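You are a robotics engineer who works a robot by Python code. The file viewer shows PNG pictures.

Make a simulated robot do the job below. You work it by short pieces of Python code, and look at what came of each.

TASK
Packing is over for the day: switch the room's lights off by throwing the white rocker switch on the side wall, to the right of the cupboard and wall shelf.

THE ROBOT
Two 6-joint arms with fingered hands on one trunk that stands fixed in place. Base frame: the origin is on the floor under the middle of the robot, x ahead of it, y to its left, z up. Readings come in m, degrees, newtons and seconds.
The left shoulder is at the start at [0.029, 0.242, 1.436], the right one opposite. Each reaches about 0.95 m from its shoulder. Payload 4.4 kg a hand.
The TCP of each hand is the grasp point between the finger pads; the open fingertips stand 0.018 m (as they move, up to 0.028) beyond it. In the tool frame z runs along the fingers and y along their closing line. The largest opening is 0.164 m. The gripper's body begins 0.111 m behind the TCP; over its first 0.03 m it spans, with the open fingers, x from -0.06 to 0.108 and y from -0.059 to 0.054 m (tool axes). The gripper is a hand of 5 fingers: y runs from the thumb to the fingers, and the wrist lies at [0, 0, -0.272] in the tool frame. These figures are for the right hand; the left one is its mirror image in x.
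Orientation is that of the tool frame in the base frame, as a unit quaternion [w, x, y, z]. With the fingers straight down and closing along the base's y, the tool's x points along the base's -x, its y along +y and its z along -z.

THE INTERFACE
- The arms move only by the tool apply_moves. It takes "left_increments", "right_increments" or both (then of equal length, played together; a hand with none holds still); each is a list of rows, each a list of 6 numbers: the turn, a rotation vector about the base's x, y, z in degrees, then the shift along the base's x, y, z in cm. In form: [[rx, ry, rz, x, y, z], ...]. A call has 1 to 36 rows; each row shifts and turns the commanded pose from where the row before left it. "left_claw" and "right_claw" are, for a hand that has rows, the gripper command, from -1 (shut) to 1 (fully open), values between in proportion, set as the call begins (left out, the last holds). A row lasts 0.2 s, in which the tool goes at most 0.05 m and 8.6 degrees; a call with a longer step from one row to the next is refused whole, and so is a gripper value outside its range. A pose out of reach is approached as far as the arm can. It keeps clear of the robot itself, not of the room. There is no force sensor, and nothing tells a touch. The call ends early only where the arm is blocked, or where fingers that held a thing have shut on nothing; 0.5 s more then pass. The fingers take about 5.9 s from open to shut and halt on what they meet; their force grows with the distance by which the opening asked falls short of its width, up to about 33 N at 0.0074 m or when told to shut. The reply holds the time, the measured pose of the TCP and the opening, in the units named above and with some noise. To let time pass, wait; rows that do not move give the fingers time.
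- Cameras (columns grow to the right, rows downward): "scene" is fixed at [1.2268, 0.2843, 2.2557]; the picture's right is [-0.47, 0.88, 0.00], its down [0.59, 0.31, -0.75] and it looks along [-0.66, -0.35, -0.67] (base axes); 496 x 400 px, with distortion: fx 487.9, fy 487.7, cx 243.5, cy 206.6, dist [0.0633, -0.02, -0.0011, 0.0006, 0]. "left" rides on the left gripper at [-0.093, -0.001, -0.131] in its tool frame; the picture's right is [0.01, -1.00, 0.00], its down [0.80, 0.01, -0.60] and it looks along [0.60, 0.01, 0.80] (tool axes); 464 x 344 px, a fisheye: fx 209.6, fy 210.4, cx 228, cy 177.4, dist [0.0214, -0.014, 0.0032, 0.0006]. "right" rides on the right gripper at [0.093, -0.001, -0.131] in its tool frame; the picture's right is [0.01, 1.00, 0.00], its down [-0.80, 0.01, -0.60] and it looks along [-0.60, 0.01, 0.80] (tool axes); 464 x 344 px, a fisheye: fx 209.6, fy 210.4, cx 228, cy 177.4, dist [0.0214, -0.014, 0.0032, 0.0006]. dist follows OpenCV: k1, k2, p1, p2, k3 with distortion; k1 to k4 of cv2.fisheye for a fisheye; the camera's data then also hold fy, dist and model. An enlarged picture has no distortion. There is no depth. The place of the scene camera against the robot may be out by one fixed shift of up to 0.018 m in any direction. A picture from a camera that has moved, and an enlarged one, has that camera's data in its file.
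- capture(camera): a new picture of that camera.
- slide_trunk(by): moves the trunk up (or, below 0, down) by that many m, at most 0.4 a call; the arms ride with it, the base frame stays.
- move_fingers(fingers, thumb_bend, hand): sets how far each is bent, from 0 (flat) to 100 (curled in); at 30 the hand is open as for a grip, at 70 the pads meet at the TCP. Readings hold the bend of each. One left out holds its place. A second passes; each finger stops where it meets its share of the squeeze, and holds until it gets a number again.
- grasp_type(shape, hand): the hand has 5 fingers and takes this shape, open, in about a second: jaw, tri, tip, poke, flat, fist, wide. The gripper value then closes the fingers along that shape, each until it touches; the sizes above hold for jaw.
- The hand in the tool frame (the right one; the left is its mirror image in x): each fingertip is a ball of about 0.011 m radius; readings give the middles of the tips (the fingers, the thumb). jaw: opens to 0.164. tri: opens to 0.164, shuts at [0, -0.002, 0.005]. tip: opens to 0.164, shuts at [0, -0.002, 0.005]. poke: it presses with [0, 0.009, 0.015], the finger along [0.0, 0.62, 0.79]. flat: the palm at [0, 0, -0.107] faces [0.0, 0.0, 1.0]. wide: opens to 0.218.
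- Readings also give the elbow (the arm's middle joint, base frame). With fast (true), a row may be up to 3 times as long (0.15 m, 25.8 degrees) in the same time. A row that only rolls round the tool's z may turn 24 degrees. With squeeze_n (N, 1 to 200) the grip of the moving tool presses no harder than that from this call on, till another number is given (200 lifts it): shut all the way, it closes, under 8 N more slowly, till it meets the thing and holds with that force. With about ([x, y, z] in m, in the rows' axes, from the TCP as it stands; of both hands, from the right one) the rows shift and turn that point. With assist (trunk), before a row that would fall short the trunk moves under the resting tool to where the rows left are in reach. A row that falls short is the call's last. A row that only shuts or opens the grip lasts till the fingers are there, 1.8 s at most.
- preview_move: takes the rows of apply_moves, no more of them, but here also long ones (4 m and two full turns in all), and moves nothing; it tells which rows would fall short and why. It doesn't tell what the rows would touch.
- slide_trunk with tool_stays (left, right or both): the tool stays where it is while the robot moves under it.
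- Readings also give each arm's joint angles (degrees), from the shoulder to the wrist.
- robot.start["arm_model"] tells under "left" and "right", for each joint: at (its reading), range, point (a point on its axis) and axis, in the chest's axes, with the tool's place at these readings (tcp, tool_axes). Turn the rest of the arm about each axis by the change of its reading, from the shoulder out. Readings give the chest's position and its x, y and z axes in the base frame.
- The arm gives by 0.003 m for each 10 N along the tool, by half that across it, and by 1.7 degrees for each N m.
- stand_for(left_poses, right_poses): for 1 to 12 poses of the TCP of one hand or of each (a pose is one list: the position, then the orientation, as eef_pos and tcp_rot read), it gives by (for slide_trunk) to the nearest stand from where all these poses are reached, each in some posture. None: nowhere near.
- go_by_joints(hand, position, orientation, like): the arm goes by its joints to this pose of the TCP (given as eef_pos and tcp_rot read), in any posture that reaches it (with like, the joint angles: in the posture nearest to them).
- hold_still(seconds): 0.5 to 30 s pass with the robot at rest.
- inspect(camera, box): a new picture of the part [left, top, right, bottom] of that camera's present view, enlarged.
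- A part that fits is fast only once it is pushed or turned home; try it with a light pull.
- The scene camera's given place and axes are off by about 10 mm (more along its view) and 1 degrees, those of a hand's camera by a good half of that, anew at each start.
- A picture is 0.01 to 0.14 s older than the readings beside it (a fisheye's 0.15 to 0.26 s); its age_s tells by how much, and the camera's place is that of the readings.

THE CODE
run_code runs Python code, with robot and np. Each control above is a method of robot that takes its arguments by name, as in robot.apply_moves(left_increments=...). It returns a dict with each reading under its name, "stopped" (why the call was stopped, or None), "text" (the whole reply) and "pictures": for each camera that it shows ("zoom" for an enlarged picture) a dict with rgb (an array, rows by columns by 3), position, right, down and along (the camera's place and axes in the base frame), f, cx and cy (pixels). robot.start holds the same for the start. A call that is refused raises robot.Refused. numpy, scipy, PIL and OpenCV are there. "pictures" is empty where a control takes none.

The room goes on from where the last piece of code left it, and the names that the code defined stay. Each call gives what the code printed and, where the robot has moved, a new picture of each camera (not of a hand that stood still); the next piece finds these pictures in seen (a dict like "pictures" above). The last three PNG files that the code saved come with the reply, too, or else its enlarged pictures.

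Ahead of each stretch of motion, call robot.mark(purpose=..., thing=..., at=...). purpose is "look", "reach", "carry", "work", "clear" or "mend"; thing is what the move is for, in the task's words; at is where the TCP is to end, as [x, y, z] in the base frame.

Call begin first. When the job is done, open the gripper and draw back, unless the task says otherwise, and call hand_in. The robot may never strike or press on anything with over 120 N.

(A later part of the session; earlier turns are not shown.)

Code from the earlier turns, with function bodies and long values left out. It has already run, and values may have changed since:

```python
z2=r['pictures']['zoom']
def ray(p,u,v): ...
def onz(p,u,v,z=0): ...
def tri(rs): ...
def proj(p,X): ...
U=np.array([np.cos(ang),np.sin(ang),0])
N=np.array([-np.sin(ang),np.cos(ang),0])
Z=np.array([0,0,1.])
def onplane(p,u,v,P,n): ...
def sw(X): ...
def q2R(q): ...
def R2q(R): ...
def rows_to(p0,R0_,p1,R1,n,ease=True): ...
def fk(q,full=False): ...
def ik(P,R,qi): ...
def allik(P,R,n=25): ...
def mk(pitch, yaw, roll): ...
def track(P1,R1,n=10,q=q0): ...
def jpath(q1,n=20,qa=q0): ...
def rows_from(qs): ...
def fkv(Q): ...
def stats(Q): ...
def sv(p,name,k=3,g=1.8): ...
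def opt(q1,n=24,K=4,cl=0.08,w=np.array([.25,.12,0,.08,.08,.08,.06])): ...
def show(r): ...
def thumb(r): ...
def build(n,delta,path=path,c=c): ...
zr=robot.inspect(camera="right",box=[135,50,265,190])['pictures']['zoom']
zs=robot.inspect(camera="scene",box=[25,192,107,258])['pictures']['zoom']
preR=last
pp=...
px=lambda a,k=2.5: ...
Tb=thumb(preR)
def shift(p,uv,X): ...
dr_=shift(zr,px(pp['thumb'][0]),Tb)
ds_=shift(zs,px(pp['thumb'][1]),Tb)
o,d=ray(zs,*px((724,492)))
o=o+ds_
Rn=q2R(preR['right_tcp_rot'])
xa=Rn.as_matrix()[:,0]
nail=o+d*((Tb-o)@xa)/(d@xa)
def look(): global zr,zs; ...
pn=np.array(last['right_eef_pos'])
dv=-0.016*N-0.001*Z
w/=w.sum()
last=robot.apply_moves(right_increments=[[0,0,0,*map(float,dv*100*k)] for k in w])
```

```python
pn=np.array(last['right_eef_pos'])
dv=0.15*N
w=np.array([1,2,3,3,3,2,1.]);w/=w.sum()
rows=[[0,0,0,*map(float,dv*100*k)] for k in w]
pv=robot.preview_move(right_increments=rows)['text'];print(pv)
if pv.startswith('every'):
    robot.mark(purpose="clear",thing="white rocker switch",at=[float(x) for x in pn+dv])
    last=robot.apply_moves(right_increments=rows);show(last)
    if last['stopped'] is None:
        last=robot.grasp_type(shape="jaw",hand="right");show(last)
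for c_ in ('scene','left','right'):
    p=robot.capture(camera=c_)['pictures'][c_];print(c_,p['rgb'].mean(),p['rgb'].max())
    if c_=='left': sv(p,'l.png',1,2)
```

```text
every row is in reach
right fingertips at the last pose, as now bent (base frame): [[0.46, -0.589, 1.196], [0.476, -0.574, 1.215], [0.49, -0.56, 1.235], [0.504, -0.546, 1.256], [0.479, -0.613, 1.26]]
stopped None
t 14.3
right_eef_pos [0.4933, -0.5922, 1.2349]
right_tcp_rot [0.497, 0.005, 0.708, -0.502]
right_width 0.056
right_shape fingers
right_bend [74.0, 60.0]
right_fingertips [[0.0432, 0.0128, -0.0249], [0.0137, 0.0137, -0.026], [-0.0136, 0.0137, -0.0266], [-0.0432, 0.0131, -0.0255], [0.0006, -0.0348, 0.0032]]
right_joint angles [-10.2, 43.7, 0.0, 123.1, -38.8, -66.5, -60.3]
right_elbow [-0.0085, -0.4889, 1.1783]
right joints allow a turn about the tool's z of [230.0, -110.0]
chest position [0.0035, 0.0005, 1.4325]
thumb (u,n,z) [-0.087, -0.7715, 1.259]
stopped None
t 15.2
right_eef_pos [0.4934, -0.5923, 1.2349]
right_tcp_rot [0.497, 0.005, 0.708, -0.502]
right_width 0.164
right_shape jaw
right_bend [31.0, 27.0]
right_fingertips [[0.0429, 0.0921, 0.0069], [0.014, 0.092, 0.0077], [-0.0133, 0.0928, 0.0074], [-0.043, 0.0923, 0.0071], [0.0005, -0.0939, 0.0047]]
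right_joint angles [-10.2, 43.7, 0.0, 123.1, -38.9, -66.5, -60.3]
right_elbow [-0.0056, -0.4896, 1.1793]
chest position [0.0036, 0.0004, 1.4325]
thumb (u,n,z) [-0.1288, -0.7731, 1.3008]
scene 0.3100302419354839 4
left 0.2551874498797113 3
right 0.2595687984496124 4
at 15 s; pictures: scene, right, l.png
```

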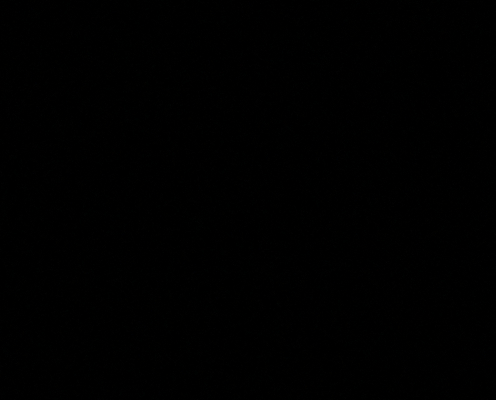

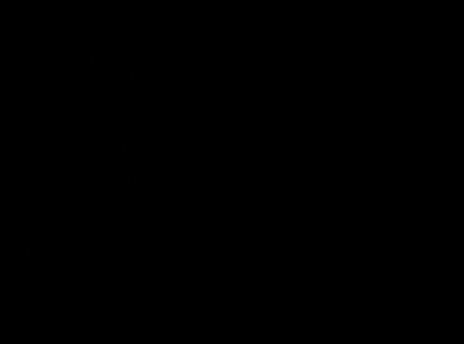

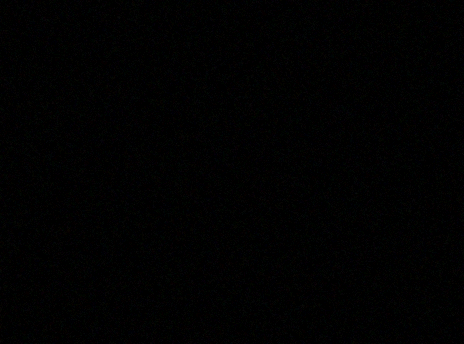

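Request:
hand_in()

```text
Handed in.
```

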